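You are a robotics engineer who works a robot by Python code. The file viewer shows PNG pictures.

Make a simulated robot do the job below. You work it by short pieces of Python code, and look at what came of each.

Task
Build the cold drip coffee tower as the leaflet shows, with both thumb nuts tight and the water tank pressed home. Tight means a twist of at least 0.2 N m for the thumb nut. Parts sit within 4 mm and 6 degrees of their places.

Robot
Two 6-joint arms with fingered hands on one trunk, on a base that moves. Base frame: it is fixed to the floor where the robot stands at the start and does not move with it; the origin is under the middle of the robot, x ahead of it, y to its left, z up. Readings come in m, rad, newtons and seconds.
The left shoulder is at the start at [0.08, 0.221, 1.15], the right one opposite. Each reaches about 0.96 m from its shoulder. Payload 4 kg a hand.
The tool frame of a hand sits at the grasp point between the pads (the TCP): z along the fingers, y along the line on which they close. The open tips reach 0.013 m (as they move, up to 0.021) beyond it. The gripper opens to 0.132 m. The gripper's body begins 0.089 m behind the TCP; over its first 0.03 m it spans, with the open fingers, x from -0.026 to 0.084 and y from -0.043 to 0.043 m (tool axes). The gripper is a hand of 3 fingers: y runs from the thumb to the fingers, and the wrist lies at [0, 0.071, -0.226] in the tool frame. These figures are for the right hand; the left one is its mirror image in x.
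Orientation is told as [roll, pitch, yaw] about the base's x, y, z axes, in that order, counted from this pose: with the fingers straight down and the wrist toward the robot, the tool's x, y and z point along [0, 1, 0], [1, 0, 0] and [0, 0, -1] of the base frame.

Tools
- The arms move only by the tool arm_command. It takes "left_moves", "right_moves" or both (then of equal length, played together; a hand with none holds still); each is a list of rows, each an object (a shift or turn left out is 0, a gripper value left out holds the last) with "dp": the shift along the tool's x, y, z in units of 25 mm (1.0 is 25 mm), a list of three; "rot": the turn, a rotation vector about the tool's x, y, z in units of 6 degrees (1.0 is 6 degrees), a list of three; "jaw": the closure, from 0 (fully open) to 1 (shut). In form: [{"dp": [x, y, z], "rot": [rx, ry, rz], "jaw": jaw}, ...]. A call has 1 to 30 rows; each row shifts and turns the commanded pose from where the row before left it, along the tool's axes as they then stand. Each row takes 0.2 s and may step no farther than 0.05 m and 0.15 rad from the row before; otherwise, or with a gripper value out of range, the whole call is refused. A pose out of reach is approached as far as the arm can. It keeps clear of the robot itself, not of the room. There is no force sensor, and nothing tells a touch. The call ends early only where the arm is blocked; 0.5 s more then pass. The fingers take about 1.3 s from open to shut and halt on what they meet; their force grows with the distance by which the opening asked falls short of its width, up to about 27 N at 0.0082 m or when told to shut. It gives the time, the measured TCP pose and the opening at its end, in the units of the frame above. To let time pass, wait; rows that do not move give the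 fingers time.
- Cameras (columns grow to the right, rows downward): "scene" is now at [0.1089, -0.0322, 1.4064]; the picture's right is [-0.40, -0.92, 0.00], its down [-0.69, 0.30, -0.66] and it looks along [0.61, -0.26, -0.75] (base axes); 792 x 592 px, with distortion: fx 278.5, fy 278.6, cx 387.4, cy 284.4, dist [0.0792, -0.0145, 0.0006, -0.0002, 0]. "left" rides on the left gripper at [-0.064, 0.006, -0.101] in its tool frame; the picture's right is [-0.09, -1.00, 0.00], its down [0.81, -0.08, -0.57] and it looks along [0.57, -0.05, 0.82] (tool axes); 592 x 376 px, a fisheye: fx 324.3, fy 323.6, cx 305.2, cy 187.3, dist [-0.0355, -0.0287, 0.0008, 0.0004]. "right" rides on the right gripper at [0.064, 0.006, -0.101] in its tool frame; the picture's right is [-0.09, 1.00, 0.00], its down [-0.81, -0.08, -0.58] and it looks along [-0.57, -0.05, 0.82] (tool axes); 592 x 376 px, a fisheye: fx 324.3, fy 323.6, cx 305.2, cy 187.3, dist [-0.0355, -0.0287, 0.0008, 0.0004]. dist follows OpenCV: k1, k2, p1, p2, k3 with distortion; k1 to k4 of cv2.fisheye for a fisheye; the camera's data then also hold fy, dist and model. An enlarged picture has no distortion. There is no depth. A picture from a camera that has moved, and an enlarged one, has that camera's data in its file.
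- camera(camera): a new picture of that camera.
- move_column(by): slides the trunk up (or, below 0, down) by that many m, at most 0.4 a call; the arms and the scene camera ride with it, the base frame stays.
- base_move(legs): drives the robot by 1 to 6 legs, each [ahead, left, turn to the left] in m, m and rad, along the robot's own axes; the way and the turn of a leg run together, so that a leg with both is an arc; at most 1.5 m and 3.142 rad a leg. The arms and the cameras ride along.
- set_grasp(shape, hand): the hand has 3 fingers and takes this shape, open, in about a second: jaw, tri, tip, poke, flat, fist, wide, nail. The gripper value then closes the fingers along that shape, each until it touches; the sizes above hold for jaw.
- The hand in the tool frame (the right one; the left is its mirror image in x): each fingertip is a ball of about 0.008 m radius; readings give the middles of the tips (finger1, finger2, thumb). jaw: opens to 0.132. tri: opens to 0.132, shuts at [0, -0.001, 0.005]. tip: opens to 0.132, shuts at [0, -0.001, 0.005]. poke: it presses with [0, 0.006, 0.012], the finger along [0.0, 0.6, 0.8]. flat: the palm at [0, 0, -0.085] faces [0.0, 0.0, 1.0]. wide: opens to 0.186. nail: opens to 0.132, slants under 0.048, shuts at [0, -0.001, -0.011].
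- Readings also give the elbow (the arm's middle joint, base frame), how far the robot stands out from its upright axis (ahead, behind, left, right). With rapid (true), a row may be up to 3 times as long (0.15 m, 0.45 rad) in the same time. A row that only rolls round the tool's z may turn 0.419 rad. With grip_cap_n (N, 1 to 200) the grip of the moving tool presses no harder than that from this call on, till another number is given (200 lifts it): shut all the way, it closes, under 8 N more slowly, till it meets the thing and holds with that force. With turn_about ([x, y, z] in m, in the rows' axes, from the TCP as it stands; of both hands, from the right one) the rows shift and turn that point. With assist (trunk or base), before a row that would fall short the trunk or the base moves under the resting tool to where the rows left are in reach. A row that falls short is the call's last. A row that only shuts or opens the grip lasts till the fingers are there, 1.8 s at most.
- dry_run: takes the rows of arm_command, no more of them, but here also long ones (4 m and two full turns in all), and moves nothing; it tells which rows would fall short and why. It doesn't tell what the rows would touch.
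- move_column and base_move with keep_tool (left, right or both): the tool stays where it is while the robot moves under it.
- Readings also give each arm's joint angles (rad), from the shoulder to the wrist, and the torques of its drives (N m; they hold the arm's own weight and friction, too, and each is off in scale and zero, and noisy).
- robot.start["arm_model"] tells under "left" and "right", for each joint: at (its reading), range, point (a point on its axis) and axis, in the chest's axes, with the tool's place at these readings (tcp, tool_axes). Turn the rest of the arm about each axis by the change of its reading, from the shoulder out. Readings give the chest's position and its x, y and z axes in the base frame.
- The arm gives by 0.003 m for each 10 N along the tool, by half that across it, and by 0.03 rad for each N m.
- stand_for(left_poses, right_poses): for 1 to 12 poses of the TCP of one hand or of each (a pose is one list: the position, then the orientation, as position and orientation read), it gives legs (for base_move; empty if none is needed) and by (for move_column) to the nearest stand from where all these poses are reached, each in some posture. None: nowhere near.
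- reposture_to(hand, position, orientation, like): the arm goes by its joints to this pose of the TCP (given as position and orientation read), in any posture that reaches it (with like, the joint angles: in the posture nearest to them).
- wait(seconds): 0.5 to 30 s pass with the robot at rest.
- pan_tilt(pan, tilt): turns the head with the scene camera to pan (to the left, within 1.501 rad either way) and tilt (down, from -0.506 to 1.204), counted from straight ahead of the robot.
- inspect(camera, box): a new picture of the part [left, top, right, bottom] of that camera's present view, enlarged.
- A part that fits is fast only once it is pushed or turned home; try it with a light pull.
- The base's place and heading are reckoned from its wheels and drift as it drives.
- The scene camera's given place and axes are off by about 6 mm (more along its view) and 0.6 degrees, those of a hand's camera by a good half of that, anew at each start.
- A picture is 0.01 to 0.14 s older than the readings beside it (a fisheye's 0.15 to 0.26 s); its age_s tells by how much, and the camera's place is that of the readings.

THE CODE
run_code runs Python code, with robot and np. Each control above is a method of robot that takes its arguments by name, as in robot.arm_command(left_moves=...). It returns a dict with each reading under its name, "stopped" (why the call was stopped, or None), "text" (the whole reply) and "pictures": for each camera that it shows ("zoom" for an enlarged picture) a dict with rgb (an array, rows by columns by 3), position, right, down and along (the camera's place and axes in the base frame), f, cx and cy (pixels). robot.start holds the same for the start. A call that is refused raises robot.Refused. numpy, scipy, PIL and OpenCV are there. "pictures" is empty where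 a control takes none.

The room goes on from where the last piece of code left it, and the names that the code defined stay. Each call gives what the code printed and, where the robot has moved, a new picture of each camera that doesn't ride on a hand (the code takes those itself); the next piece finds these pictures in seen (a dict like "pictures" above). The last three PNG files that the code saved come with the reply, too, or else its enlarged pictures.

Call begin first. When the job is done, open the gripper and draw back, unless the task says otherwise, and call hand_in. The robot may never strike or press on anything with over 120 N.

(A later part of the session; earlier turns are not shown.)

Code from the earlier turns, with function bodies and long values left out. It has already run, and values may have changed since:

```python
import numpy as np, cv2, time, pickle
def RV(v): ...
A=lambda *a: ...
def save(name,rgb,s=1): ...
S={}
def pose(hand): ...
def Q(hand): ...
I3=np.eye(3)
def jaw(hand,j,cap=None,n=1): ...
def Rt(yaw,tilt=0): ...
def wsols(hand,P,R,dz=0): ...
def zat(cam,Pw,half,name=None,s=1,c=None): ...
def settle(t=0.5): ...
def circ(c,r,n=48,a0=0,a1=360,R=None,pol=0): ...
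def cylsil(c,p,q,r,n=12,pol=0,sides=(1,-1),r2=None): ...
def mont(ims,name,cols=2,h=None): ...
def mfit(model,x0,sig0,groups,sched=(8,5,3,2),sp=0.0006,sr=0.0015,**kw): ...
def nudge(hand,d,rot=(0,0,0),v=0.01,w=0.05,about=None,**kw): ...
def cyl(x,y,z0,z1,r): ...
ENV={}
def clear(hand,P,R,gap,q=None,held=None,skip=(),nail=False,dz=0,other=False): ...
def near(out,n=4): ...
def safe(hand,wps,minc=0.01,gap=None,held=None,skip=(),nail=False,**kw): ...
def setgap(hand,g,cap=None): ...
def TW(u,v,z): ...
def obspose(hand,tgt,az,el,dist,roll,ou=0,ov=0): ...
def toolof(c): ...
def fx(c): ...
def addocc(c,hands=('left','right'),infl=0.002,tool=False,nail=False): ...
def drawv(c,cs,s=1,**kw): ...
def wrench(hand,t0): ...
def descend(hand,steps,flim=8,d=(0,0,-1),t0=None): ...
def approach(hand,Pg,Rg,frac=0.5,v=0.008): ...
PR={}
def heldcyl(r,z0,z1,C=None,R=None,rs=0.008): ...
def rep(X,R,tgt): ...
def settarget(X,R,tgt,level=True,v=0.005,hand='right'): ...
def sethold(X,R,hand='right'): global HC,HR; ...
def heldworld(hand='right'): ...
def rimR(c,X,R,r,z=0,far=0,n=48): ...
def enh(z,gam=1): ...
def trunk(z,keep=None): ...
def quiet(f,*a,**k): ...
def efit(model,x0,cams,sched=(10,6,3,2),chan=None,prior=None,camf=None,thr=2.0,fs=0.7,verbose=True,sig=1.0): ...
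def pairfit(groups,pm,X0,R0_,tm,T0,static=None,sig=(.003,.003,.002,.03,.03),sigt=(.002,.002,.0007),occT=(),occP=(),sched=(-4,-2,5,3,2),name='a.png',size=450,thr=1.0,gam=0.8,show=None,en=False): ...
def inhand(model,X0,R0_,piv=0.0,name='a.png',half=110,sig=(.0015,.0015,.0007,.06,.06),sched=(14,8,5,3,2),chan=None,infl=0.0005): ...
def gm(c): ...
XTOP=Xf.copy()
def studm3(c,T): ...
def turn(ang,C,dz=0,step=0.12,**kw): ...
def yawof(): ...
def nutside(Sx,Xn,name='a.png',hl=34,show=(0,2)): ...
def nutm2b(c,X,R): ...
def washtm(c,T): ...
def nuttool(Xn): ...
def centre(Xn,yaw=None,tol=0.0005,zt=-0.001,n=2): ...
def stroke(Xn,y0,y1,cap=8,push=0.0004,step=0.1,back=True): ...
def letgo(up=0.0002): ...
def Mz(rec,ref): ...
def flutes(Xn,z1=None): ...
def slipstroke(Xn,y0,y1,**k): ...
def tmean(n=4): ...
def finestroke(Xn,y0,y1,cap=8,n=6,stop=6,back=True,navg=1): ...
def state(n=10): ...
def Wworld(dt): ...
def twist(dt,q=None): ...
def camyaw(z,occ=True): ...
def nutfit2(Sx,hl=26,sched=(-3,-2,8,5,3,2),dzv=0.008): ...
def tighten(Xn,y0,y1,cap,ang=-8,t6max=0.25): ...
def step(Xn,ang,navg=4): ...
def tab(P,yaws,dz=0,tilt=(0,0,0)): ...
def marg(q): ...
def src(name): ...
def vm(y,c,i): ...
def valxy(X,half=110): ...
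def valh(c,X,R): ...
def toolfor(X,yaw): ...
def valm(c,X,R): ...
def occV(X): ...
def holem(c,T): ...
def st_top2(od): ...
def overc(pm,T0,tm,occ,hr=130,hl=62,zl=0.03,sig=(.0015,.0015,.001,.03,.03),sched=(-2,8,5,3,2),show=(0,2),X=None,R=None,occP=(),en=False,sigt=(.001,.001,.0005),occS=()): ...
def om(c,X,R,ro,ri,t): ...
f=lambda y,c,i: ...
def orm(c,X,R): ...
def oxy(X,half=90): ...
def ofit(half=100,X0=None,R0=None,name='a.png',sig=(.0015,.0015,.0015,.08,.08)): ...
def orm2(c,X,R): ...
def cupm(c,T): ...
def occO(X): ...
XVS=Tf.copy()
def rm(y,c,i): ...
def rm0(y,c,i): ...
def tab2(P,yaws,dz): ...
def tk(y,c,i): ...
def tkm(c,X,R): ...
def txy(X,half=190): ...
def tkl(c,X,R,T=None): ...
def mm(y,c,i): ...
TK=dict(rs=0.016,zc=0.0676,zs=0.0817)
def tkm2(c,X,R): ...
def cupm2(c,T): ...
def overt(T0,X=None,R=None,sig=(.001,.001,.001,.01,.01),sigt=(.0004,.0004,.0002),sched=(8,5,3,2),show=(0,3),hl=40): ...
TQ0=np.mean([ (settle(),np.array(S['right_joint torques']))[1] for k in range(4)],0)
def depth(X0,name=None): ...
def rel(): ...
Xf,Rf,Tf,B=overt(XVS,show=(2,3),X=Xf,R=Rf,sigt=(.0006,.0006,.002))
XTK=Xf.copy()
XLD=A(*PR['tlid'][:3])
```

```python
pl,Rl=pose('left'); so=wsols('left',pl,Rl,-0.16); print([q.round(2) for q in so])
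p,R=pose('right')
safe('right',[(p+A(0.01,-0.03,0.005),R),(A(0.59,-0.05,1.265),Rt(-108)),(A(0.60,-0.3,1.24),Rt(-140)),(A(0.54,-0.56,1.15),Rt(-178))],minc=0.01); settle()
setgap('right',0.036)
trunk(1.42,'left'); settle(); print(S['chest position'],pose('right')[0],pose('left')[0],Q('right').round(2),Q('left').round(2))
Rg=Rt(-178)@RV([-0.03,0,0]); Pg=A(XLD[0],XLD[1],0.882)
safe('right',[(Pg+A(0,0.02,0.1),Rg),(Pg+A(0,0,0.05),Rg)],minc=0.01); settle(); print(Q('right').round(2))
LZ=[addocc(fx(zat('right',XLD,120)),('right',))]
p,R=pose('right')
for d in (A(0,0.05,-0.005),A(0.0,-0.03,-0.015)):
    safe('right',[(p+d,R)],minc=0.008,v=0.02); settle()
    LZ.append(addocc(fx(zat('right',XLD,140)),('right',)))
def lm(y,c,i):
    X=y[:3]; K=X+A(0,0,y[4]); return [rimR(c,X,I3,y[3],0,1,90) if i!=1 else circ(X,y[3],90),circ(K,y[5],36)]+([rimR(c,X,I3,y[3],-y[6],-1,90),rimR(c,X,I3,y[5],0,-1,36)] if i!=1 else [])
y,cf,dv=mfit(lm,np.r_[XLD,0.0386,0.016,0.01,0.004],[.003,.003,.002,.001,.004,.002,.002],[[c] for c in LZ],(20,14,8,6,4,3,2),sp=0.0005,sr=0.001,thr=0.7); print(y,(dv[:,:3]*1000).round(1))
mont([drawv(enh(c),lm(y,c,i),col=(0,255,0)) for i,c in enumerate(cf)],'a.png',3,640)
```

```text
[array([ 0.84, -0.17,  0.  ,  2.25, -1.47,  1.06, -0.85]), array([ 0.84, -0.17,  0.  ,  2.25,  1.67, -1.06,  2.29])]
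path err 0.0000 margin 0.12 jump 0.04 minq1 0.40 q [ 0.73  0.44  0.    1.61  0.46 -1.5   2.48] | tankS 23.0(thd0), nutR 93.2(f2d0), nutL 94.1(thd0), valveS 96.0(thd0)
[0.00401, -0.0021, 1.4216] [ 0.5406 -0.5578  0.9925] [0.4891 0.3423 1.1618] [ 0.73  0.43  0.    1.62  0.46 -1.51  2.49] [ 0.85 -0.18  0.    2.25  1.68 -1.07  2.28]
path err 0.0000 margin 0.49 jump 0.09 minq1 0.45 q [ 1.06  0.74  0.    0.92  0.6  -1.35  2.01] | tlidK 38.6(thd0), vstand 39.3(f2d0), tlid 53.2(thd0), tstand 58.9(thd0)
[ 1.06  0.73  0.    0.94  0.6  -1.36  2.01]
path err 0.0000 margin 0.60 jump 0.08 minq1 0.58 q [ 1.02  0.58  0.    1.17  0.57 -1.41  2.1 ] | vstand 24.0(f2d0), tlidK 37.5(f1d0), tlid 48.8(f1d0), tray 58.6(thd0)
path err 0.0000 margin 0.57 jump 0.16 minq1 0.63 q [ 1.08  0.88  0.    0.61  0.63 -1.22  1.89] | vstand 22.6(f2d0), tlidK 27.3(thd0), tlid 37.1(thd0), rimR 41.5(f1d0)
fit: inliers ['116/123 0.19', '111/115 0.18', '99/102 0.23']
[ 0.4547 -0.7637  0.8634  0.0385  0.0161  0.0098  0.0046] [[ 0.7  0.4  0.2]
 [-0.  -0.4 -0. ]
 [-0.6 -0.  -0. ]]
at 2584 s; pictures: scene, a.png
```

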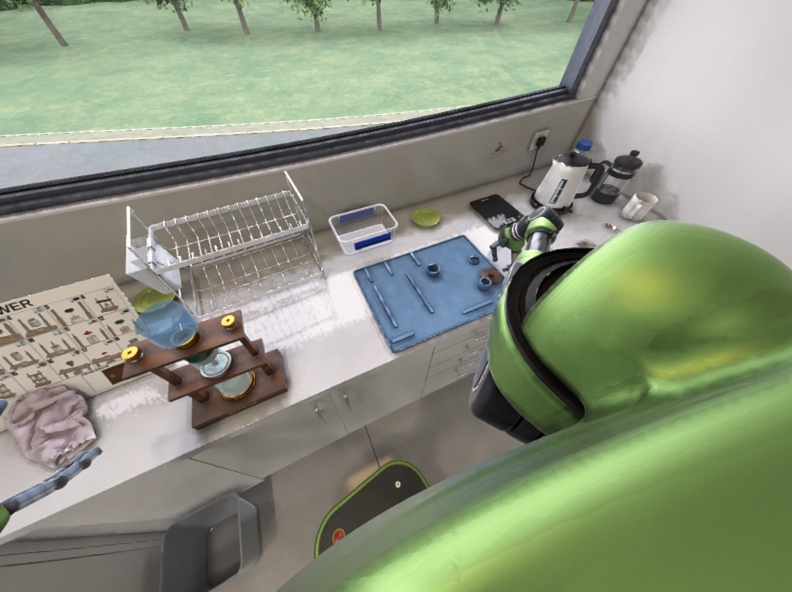

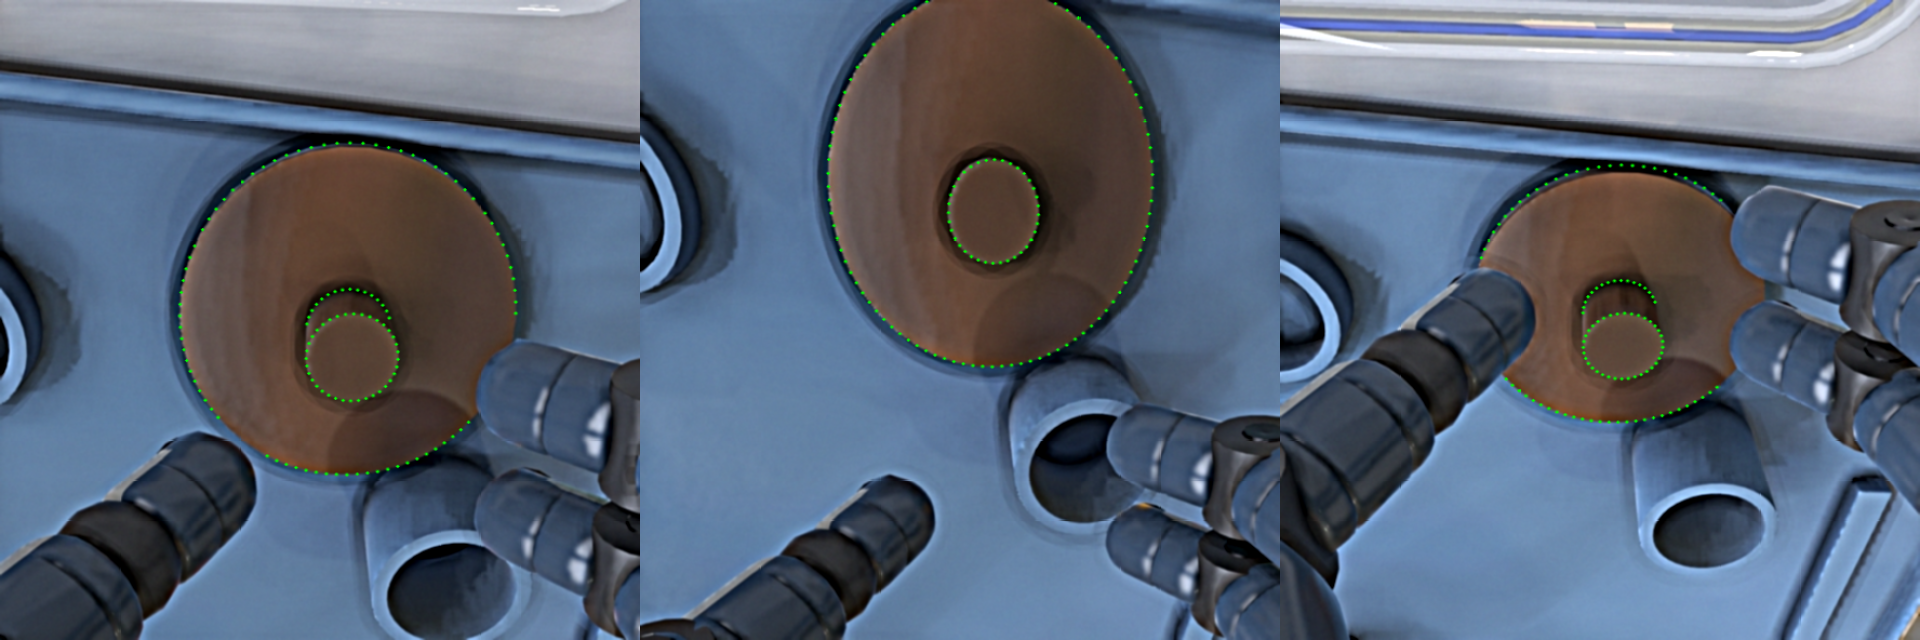

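```python
XLD=y[:3].copy(); LD=(0.0385,0.0161,0.0098,0.004)
ENV['tlid']=cyl(XLD[0],XLD[1],0.853,XLD[2],0.0385); ENV['tlidK']=cyl(XLD[0],XLD[1],0.853,XLD[2]+0.0161,0.0098)
def lidm(c,X,R):
    return [rimR(c,X,R,LD[0],0,1,90),rimR(c,X,R,LD[2],LD[1],0,36),rimR(c,X,R,LD[0],-LD[3],-1,90),rimR(c,X,R,LD[2],0,-1,36)]
def lxy(X,half=150):
    z1=addocc(fx(zat('right',X,half)),('right',),infl=0.001)
    yy=quiet(efit,lambda y,c,i:lidm(c,A(y[0],y[1],X[2]+y[2]),I3),np.r_[X[:2],0],[z1],(10,8,5,3,2),prior=(.0015,.0015,.0006),thr=0.7); Xn=A(yy[0],yy[1],X[2]+yy[2])
    p,R=toolof(z1); print('knob top in tool',(R.T@(Xn+A(0,0,LD[1])-p)*1000).round(1),'z',Xn[2].round(4)); return Xn,z1
Pg=XLD+A(0,0,LD[1])-Rg@A(0,0.002,-0.0003)
safe('right',[(Pg+A(0,0,0.03),Rg),(Pg+A(0,0,0.02),Rg)],minc=0.004,v=0.015); robot.wait(seconds=0.5); settle(); X,z1=lxy(XLD)
Pg=A(X[0],X[1],XLD[2]+LD[1])-Rg@A(0,0.002,-0.0003)
print(near(clear('right',Pg,Rg,0.036,skip=())))
c=approach('right',Pg+A(0,0,0.001),Rg); robot.wait(seconds=0.5); X,z1=lxy(XLD,150); print(Q('right').round(2),np.array(S['right_fingertips'])*1000)
save('a.png',drawv(z1,lidm(z1,X,I3),1.3,col=(0,255,0)))
```

```text
path err 0.0000 margin 0.70 jump 0.10 minq1 0.75 q [ 1.06  0.75  0.    0.8   0.61 -1.26  1.95] | tlidK 14.8(thd0), vstand 21.1(f2d0), tlid 22.0(thd0), tray 31.9(thd0)
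knob top in tool [-1.3  2.3 18.2] z 0.8636
tlid 2.0(thd0), tlidK 8.3(f1d0), tray 11.9(thd0), counter 14.4(thd0)
left to go [-0.1 -1.1 -0.3] [-0.29  0.1  -0.23]
knob top in tool [0.7 3.3 1. ] z 0.8635
[ 1.06  0.76  0.    0.73  0.63 -1.22  1.91] [[ 11.   25.7   4.9]
 [-12.4  25.8   4.3]
 [ -0.4 -27.1   3.6]]
at 2590 s; pictures: scene, a.png
```

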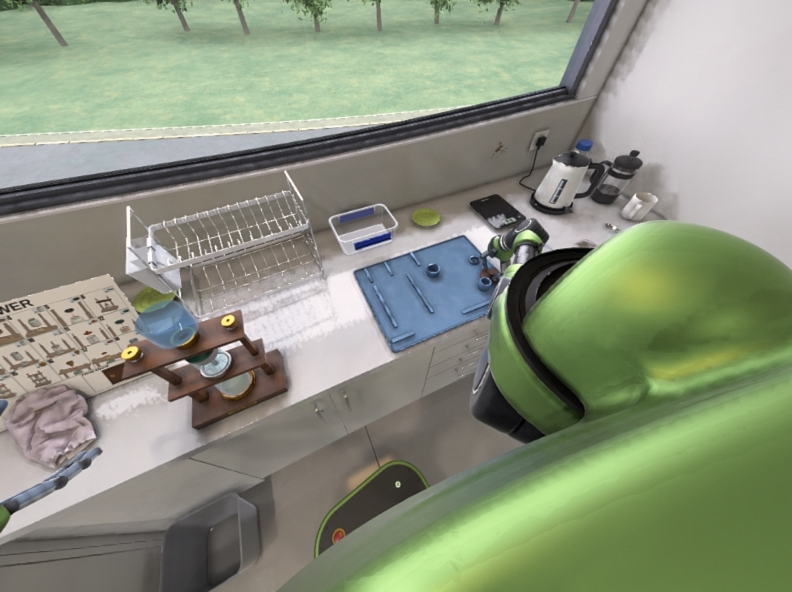

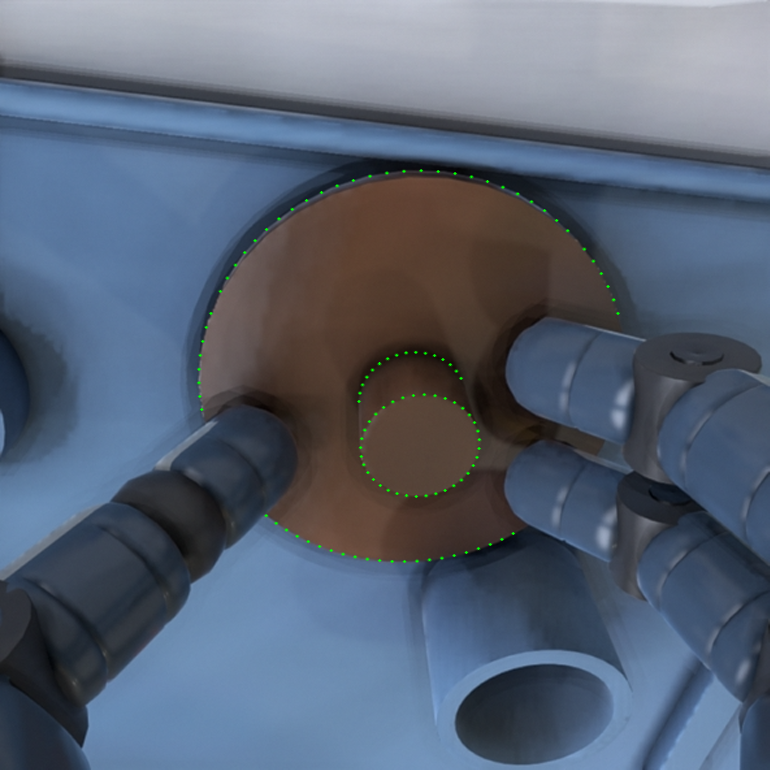

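```python
tq=np.array(S['right_joint torques']); p,R=pose('right')
nudge('right',R@A(0.0006,0.001,0.0016),v=0.002); robot.wait(seconds=0.5); settle(); print(wrench('right',tq)); X,z1=lxy(XLD)
setgap('right',0.022); jaw('right',1.0,8); settle(); print(S['right_finger_gap'],np.array(S['right_fingertips'])*1000,wrench('right',tq))
p,R=toolof(z1); HC,HR=inhand(lidm,R.T@(X-p),R.T,piv=0.011,sched=(10,8,5,3,2),half=160,name='b.png')
nudge('right',[0,0,0.005],v=0.002); settle(); print(wrench('right',tq))
HC,HR=inhand(lidm,HC,HR,piv=0.011,sched=(10,8,5,3,2),half=160,name=None)
robot.wait(seconds=6); settle(); print(S['right_finger_gap'])
HC,HR=inhand(lidm,HC,HR,piv=0.011,sched=(10,8,5,3,2),half=160)
```

```text
[ 0.1349 -0.1927  0.827 ]
knob top in tool [-0.1  1.9 -0.5] z 0.8644
0.0118 [[ 11.9  13.3   5.4]
 [-11.6  12.8   5.2]
 [  0.6 -14.3   3.9]] [ 0.0012  0.0176 -0.725 ]
fit: inliers ['92/99 0.25']
in tool [-0.3049  2.0193 15.202 ] pivot [-0.3032  2.3763  4.2078] lean deg [-0.01 -1.86]
[-0.0548 -0.1947 -0.6755]
fit: inliers ['83/93 0.27']
in tool [-0.2865  1.9691 15.3511] pivot [-0.2653  2.3983  4.3595] lean deg [-0.11 -2.24]
0.0118
fit: inliers ['83/93 0.27']
in tool [-0.2942  1.984  15.441 ] pivot [-0.2539  2.4507  4.451 ] lean deg [-0.21 -2.43]
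at 2603 s; pictures: scene, b.png, a.png
```

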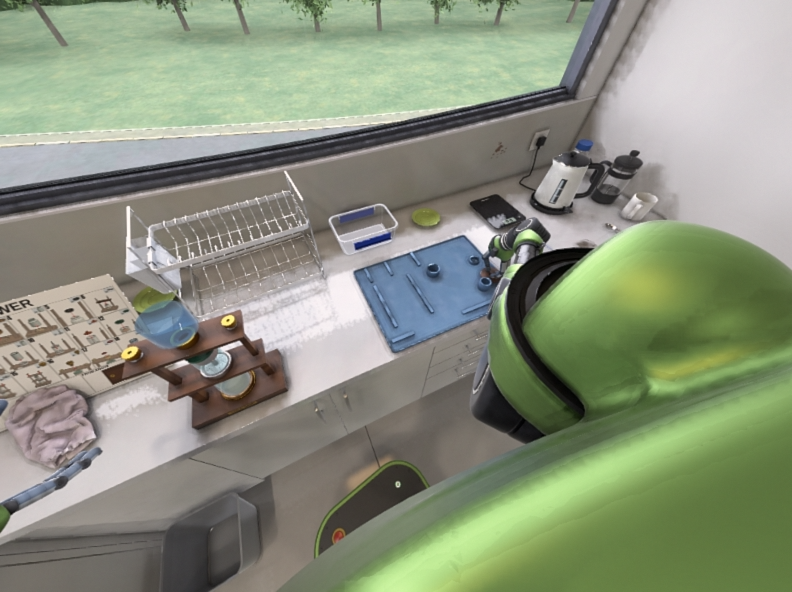

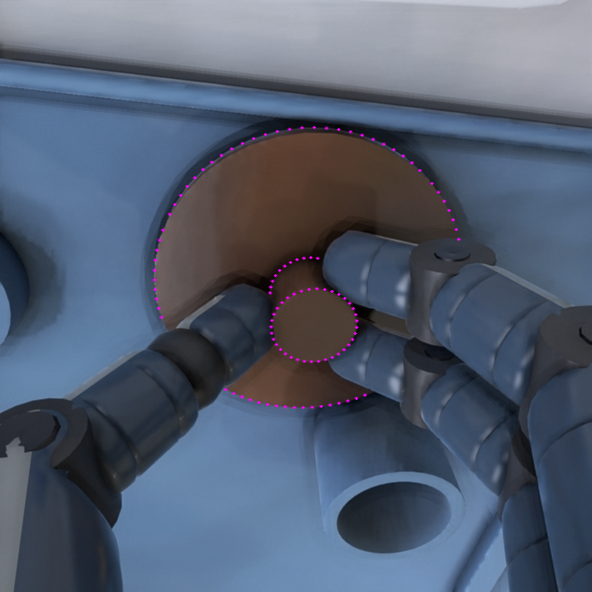

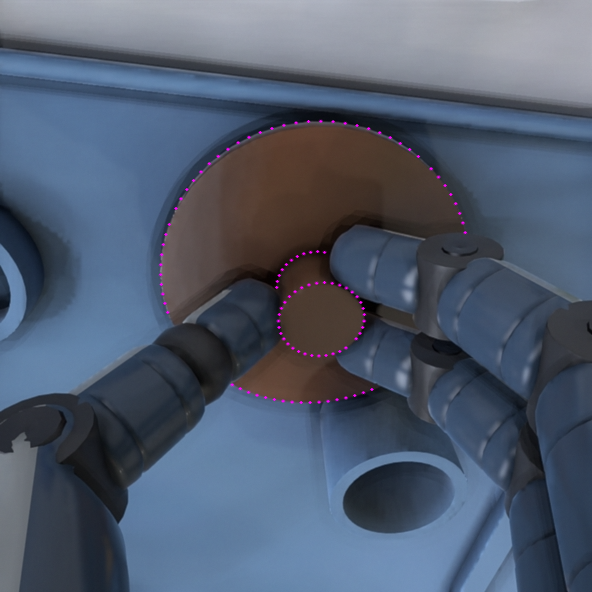

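```python
del ENV['tlid'],ENV['tlidK']
held=heldcyl(0.0385,-0.009,0)
p,R=pose('right'); nudge('right',[0,-0.001,0.04],v=0.006); settle(); p,R=pose('right')
safe('right',[(p+A(0,0.0,0.03),R),toolfor(A(0.56,-0.56,1.01),-178)],minc=0.002,held=held,v=0.02,w=0.08); settle()
trunk(1.58,'left'); settle(); print(S['chest position'],pose('right')[0],pose('left')[0],Q('right').round(2),Q('left').round(2),S['right_finger_gap'])
po=obspose('left',TW(0,0,1.232),124,-1,0.33,-120,0,5); safe('left',[po],minc=0.02); settle()
HC2,HR2=inhand(lidm,HC,HR,piv=0.011,sched=(10,8,5,3,2),half=160,name=None); assert np.linalg.norm(HC2-HC)<0.0015
wps=[toolfor(A(0.61,-0.3,1.2),-140),toolfor(A(0.60,-0.05,1.255),-108),toolfor(XTK+A(0,0,0.030),-100),toolfor(XTK+A(0,0,0.024),-100)]
safe('right',wps,minc=0.008,held=held,v=0.025,w=0.08); robot.wait(seconds=0.5); settle(); print(Q('right').round(2),S['right_finger_gap'])
HC,HR=inhand(lidm,HC2,HR2,piv=0.011,sched=(8,5,3,2),half=160,name='b.png')
zl=fx(zat('left',XTK+A(0,0,0.005),65)); save('a.png',np.rot90(zl['rgb']),1.5)
```

```text
path err 0.0000 margin 0.44 jump 0.08 minq1 0.53 q [ 0.69  0.53  0.    1.56  0.41 -1.56  2.53] | vstand 23.9(held), rimR 49.3(held), tstand 51.7(held), tray 56.3(held)
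[0.00531, -0.0032, 1.5806] [ 0.5634 -0.5593  1.1862] [0.4892 0.3413 1.1618] [ 0.69  0.53  0.    1.57  0.42 -1.57  2.53] [ 0.85 -0.24  0.    1.83  1.92 -1.18  1.76] 0.0119
path err 0.0000 margin 0.59 jump 0.06 minq1 -0.24 q [ 0.85 -0.24  0.    1.98  1.88 -1.12  1.93] | topS 101.6(f1d0), nutL 129.8(f1d0), PL2 134.0(f1d0), PL3 139.7(f1d0)
fit: inliers ['82/95 0.26']
in tool [-0.59    2.0116 15.4547] pivot [-0.6033  2.3009  4.4585] lean deg [ 0.07 -1.51]
path err 0.0000 margin 0.11 jump 0.04 minq1 0.45 q [-0.58  0.69  0.    1.55  0.46 -1.73  2.52] | tankS 11.5(held), nutR 83.9(held), valveS 84.0(held), PR3 88.5(held)
[-0.58  0.68  0.    1.57  0.46 -1.74  2.53] 0.0119
fit: inliers ['79/102 0.27']
in tool [-0.6802  1.8841 15.6877] pivot [-0.6324  2.2052  4.6925] lean deg [-0.25 -1.67]
at 2625 s; pictures: scene, b.png, a.png
```

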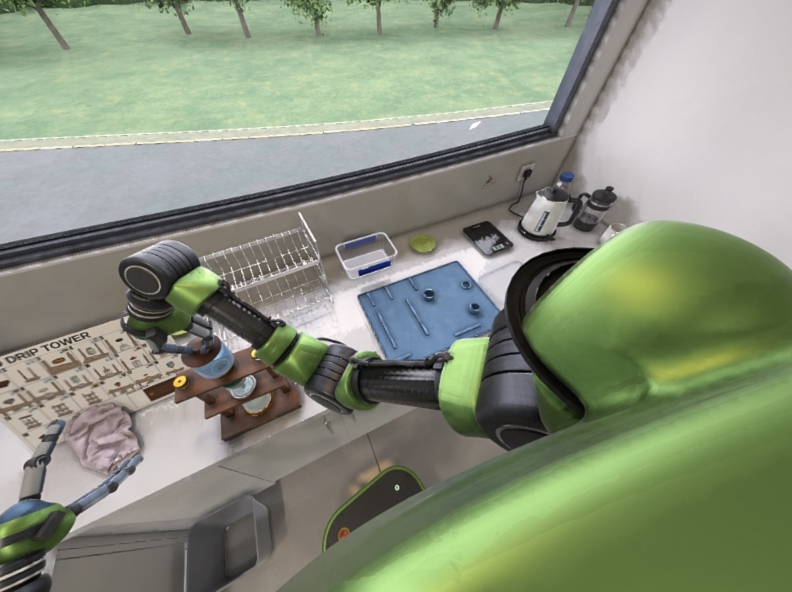

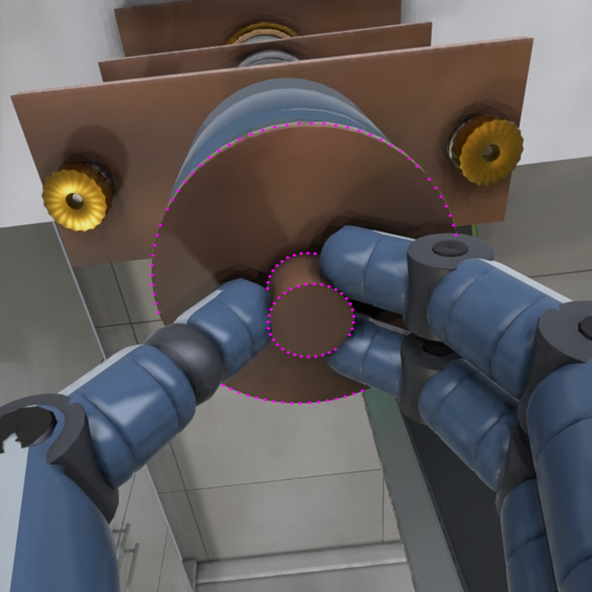

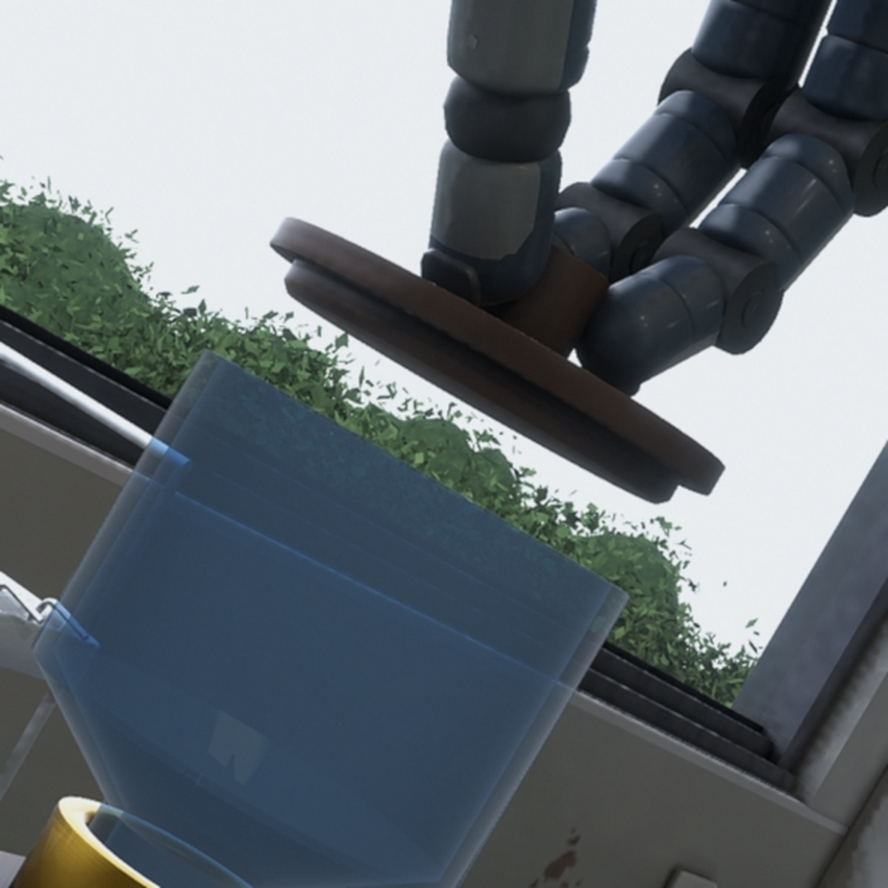

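```python
LD=(0.0385,0.0161,0.0098,0.0045)
def lidm2(c,X,R):
    a=R[:,2]
    if c['cam']=='right': return lidm(c,X,R)
    return cylsil(c,X-a*0.004,X-a*0.0005,LD[0],6)+cylsil(c,X-a*0.0085,X-a*0.0052,0.0342,6)+[rimR(c,X,R,LD[0],0,-1,90),rimR(c,X,R,0.0335,-0.0095,1,72)]
def tanktm(c,T):
    if c['cam']=='right': return [rimR(c,T,I3,0.0379,-0.0528,-1,90)]+cylsil(c,T-A(0,0,0.051),T-A(0,0,0.002),0.0379,16)
    return cylsil(c,T-A(0,0,0.051),T-A(0,0,0.001),0.0379,30)+[rimR(c,T,I3,0.0379,0,-1,72)]+cylsil(c,T-A(0,0,TK['zc']-0.001),T-A(0,0,0.054),TK['rs']+0.0016,12,r2=0.0363)
def overl(T0,X=None,R=None,sig=(.001,.001,.001,.02,.02),sigt=(.0005,.0005,.0003),sched=(10,8,5,3,2),show=(0,2),pm=None):
    if X is None: X,R=heldworld()
    od=[cyl(X[0],X[1],X[2]-0.0048,X[2],0.039)]
    g=[[addocc(zat('right',X-A(0,0,0.01),170),('right',),infl=0.001),addocc(zat('right',TW(0,0,1.14),220),('right',),infl=0.002)],[addocc(zat('left',T0-A(0,0,0.01),70),infl=0.001),addocc(zat('left',TW(0,0,1.14),140),infl=0.001)]]
    Xf,Rf,Tf=pairfit(g,lidm2 if pm is None else pm,X,R,tanktm,T0,static=st_top2(od+[ENV['nutL'],ENV['nutR'],ENV['valveS'],ENV['tankS']]),sig=sig,sigt=sigt,occT=od,occP=[],sched=sched,size=750,show=show,en=True)
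    rep(Xf,Rf,Tf); return Xf,Rf,Tf
Xf,Rf,Tf=overl(XTK,sched=(-2,10,8,5,3,2))
```

```text
fit: inliers ['169/215 0.44', '191/208 0.38', '168/223 0.48', '375/420 0.32']
cams [[0.3, -0.6, 0.4], [-0.8, 0.7, -0.6]] target u,v -2.12 -0.10 z 1.2293
off u,v,z mm [-0.74 -1.55 23.85] lean toward u,v deg [ 0.67 -0.22]
at 2625 s; pictures: a.png
```

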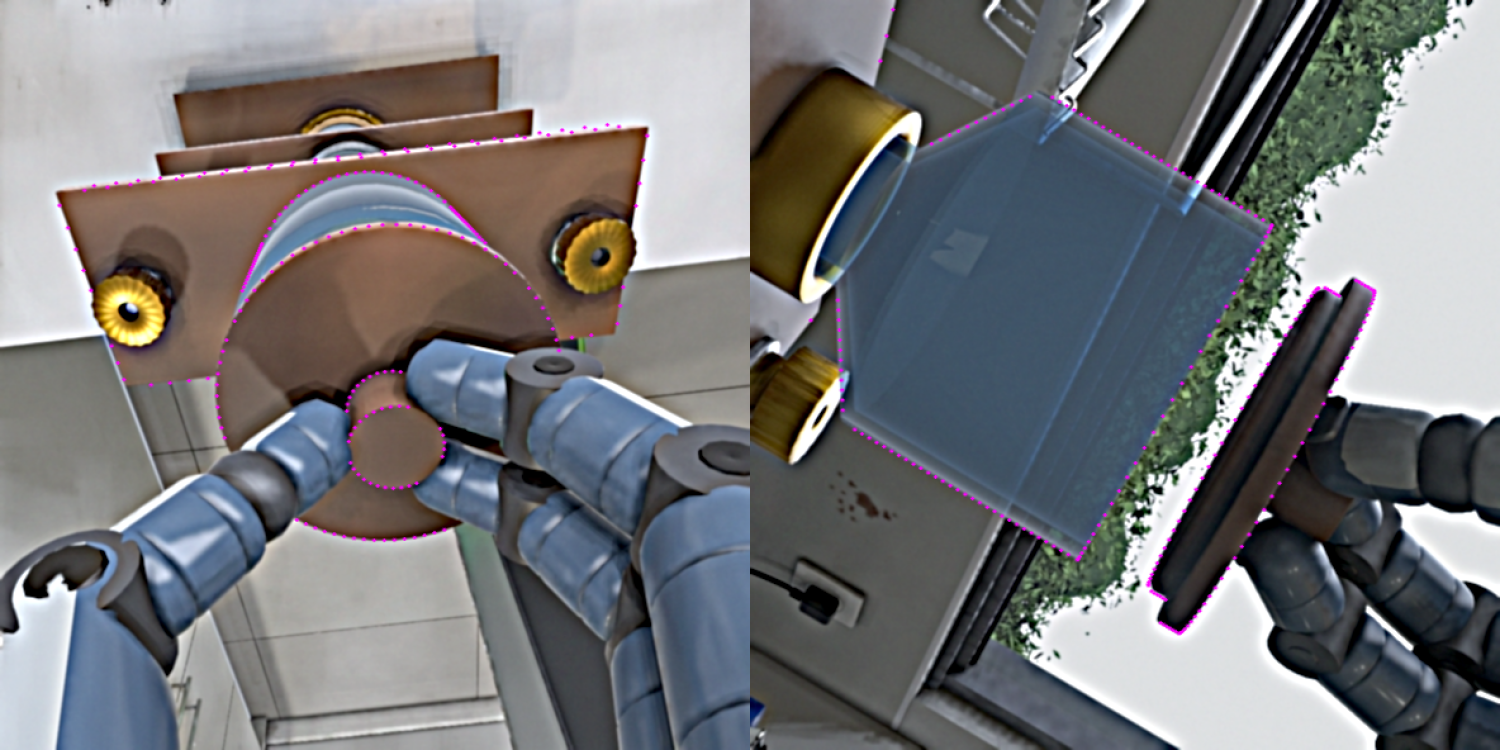

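```python
sethold(Xf,Rf); settarget(Xf,Rf,Tf+A(0,0,0.013),v=0.003)
for k in range(3):
    robot.wait(seconds=0.6); settle()
    Xf,Rf,Tf=overl(XTK); sethold(Xf,Rf); e=Tf+A(0,0,0.0115)-Xf
    if np.abs(e[:2]).max()<0.0005: break
    nudge('right',e*0.75,v=0.002)
```

```text
fit: inliers ['165/213 0.44', '175/198 0.33', '165/222 0.50', '375/417 0.37']
cams [[0.5, -0.6, 0.7], [-0.7, 0.6, -0.6]] target u,v -2.31 -0.03 z 1.2293
off u,v,z mm [ 0.5   0.38 13.99] lean toward u,v deg [0.05 0.27]
at 2627 s; pictures: scene, a.png
```

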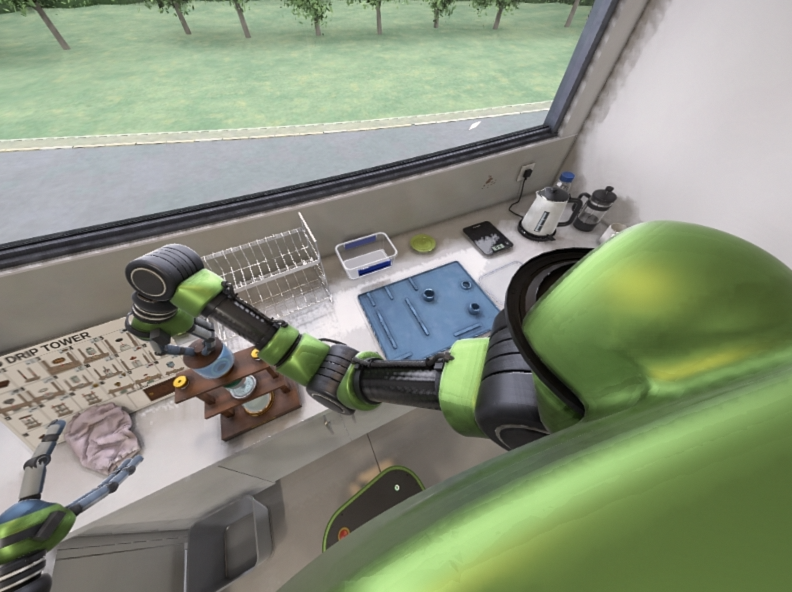

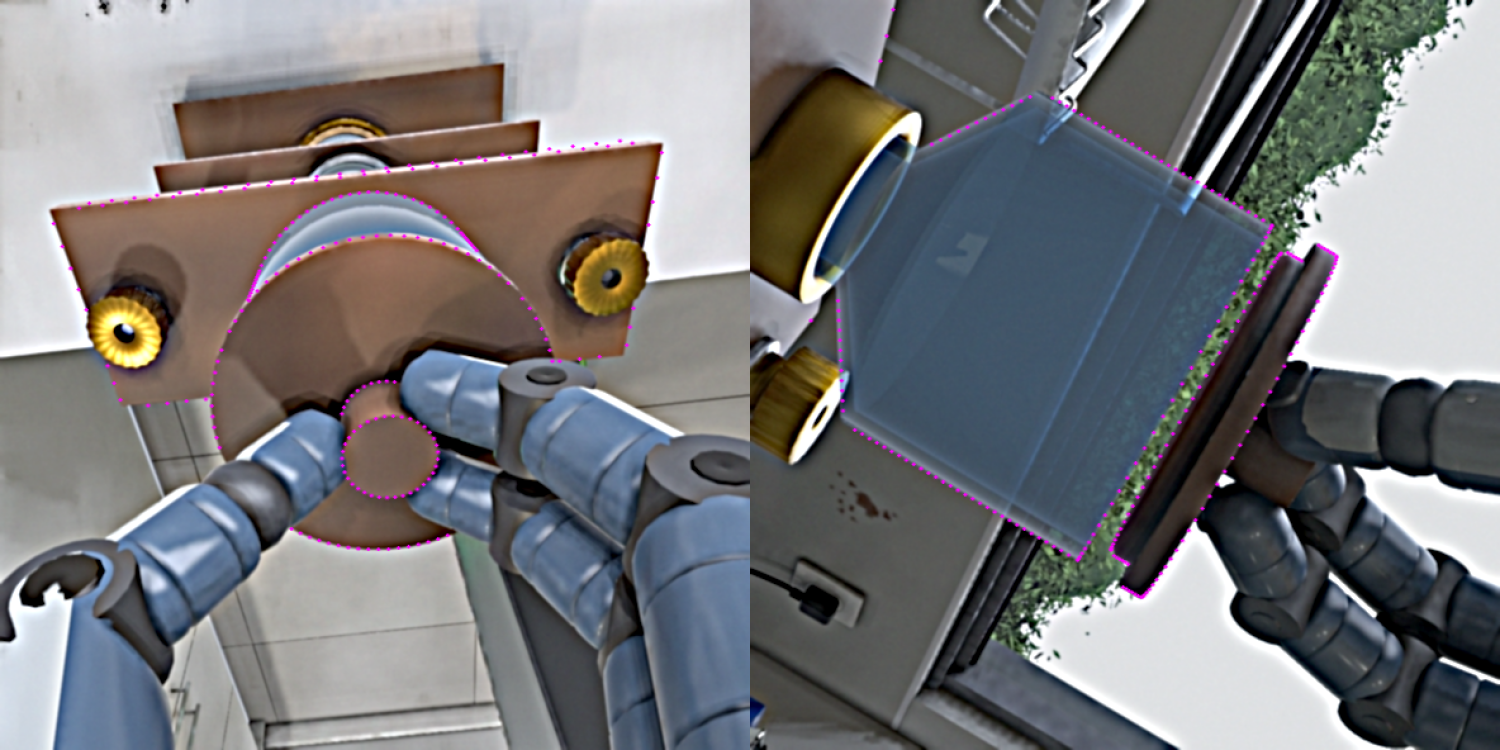

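```python
nudge('right',(Tf-Xf)*[0.8,0.8,0],v=0.002); settle()
TQ1=np.mean([(settle(),np.array(S['right_joint torques']))[1] for k in range(3)],0)
tot,F=descend('right',[0.003,0.002,0.0015,0.0015,0.001,0.001,0.001,0.001],flim=1.8,t0=TQ1)
robot.wait(seconds=0.5); Xf,Rf,Tf=overl(XTK,sched=(14,10,8,5,3,2))
```

```text
cmd 3.0 moved [-0.7 -0.1 -2.4] F [-0.2  0.3  0.2] gap 0.0119
cmd 5.0 moved [-0.8  1.5 -4.1] F [-0.3  0.2  0.1] gap 0.0119
cmd 6.5 moved [ 0.8  0.3 -5. ] F [-0.3 -0.3  1.1] gap 0.0119
cmd 8.0 moved [ 1.2  1.  -6. ] F [0.1 0.2 0. ] gap 0.0119
cmd 9.0 moved [ 0.5  0.7 -7.1] F [0.3 0.2 0.3] gap 0.0119
cmd 10.0 moved [ 0.6  0.5 -7.5] F [-0.1  0.9  1.1] gap 0.0120
cmd 11.0 moved [-0.3  0.8 -8.8] F [-0.9  0.5  4.7] gap 0.0124
fit: inliers ['157/205 0.35', '172/193 0.35', '148/186 0.38', '341/386 0.32']
cams [[1.4, -0.8, 0.8], [-0.8, 0.8, -0.5]] target u,v -2.22 -0.08 z 1.2289
off u,v,z mm [0.51 0.52 5.26] lean toward u,v deg [-0.61  0.35]
at 2638 s; pictures: scene, a.png
```

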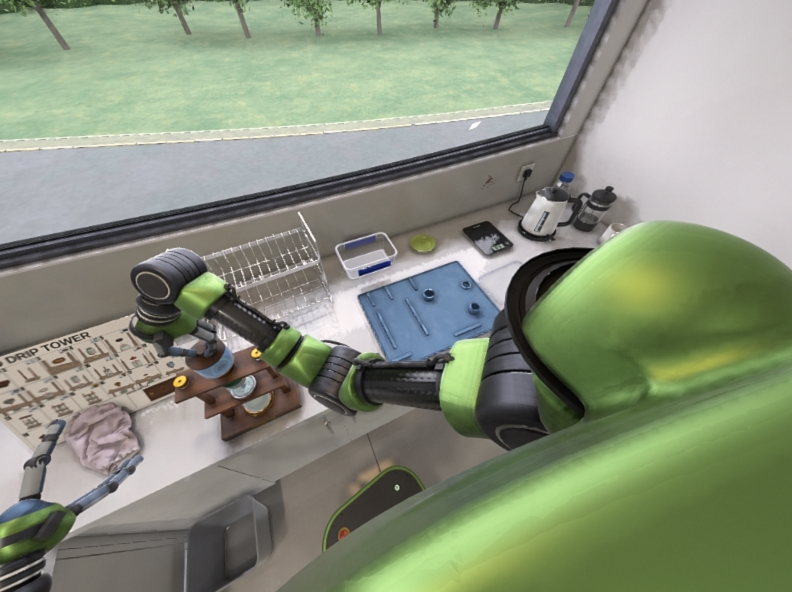

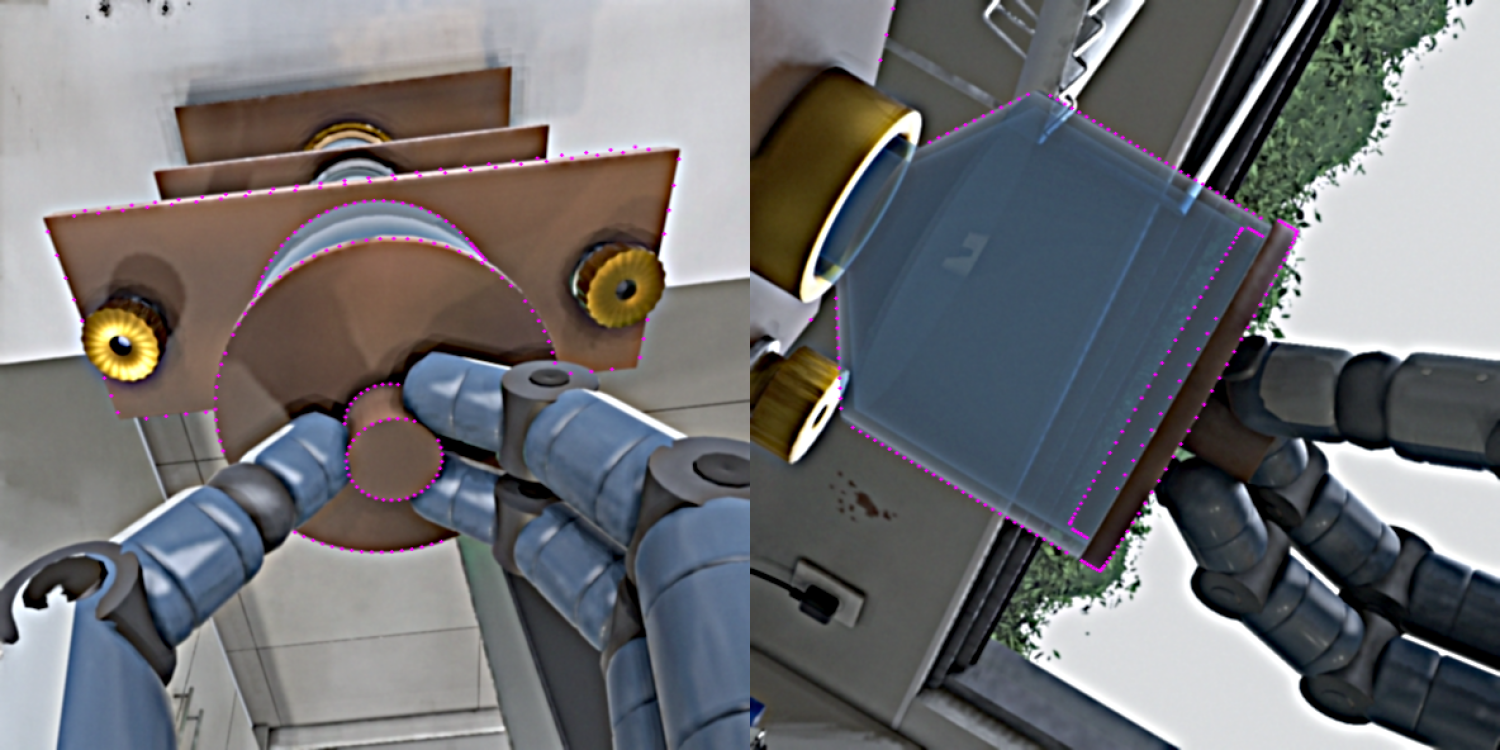

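```python
nudge('right',[0,0,0.0012],v=0.002); robot.wait(seconds=0.5); settle(); print(wrench('right',TQ1).round(1))
setgap('right',0.036); settle(); nudge('right',[0,0,0.024],v=0.005); robot.wait(seconds=0.5); settle(); print(pose('right')[0],Q('right').round(2))
XLF,RLF,Tf=overl(XTK,X=Xf,R=I3,sched=(10,8,5,3,2))
```

```text
[-0.4  0.4  3.1]
[0.5653 0.1444 1.2735] [-0.57  0.69  0.    1.57  0.48 -1.74  2.53]
fit: inliers ['179/209 0.39', '174/197 0.32', '162/198 0.35', '344/393 0.28']
cams [[0.4, -0.9, 0.4], [-1.1, -0.0, 0.0]] target u,v -2.09 -0.00 z 1.2295
off u,v,z mm [0.43 0.51 4.51] lean toward u,v deg [-0.55  0.36]
at 2644 s; pictures: scene, a.png
```

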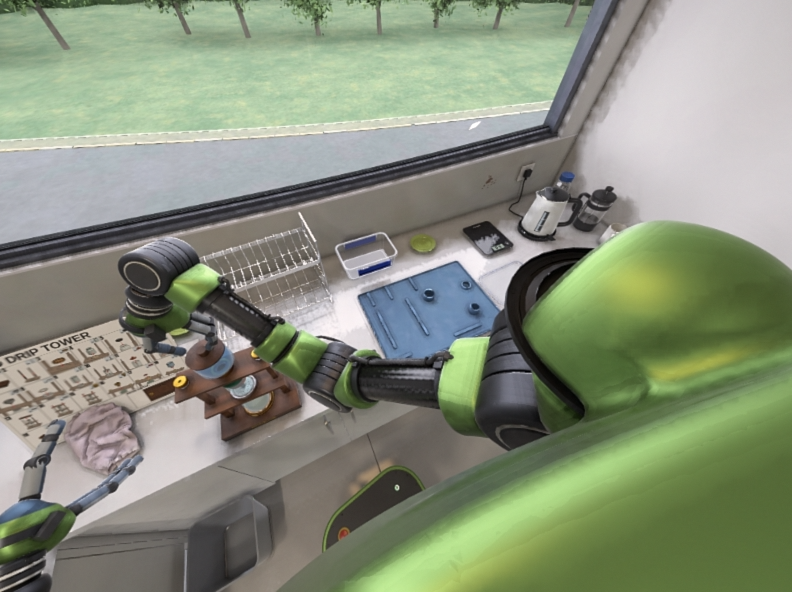

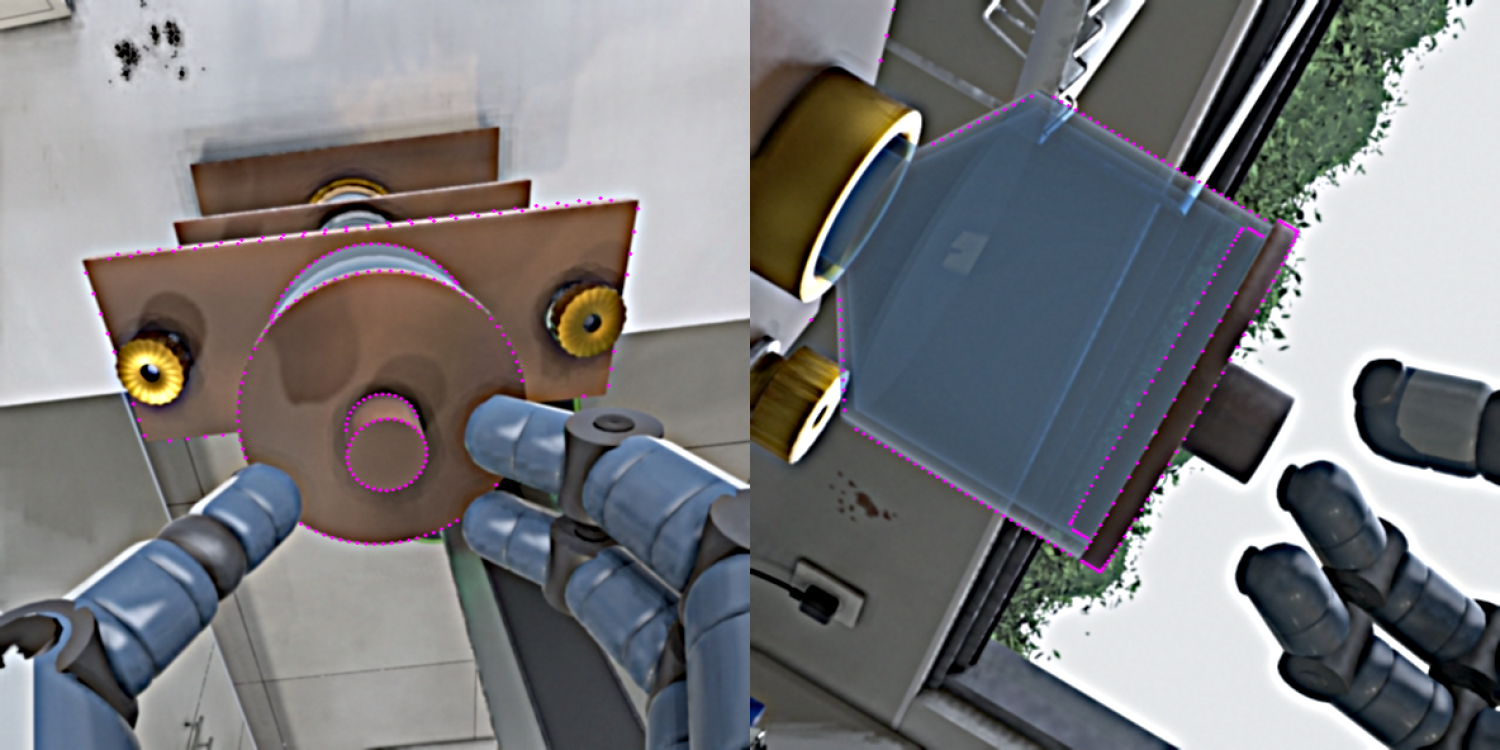

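```python
ENV['lidS']=cyl(XLF[0],XLF[1],1.225,XLF[2],0.039); ENV['lidK']=cyl(XLF[0],XLF[1],1.225,XLF[2]+0.0165,0.01)
p,R=pose('right')
safe('right',[(p+A(0,0,0.012),R),(p+A(0.02,-0.1,0.012),Rt(-105)),(A(0.60,-0.1,1.25),Rt(-112)),(A(0.58,-0.3,1.2),Rt(-140)),(A(0.50,-0.45,1.13),Rt(-165))],minc=0.008); settle(); setgap('right',0.13)
ims=[]
for zt,el in ((1.17,5),(1.04,3),(0.93,12)):
    tgt=TW(0,0,zt)
    try:
        po=obspose('left',tgt,130,el,0.36,-120,0,8); safe('left',[po],minc=0.025); robot.wait(seconds=0.6); settle()
    except Exception as e: print(zt,e)
    z=fx(zat('left',tgt,115)); ims.append(np.rot90(z['rgb']))
for n,im in zip('abc',ims): save(n+'.png',im,1.6)
```

```text
path err 0.0000 margin 0.14 jump 0.04 minq1 0.20 q [ 0.62  0.2   0.    1.89  0.52 -1.59  2.41] | lidK 21.8(thd0), lidS 37.7(thd0), tankS 42.5(thd0), nutR 110.4(thd0)
path err 0.0000 margin 0.55 jump 0.04 minq1 -0.35 q [ 0.93 -0.35  0.    2.01  1.82 -1.1   1.78] | topS 112.1(f1d0), nutL 140.6(f1d0), PL2 145.2(f1d0), PL3 150.5(f1d0)
path err 0.0000 margin 0.62 jump 0.08 minq1 -0.34 q [ 0.94 -0.26  0.    1.51  2.01 -1.25  1.38] | topS 120.4(thd0), counter 124.7(f2d0), midS 137.6(f1d0), nutL 144.5(thd0)
path err 0.0000 margin 0.75 jump 0.06 minq1 -0.25 q [ 0.91 -0.21  0.    1.31  1.96 -1.25  1.14] | counter 71.4(f2d0), midS 110.0(thd0), base 119.3(f1d0), topS 124.8(thd0)
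at 2660 s; pictures: scene, a.png, b.png, c.png
```

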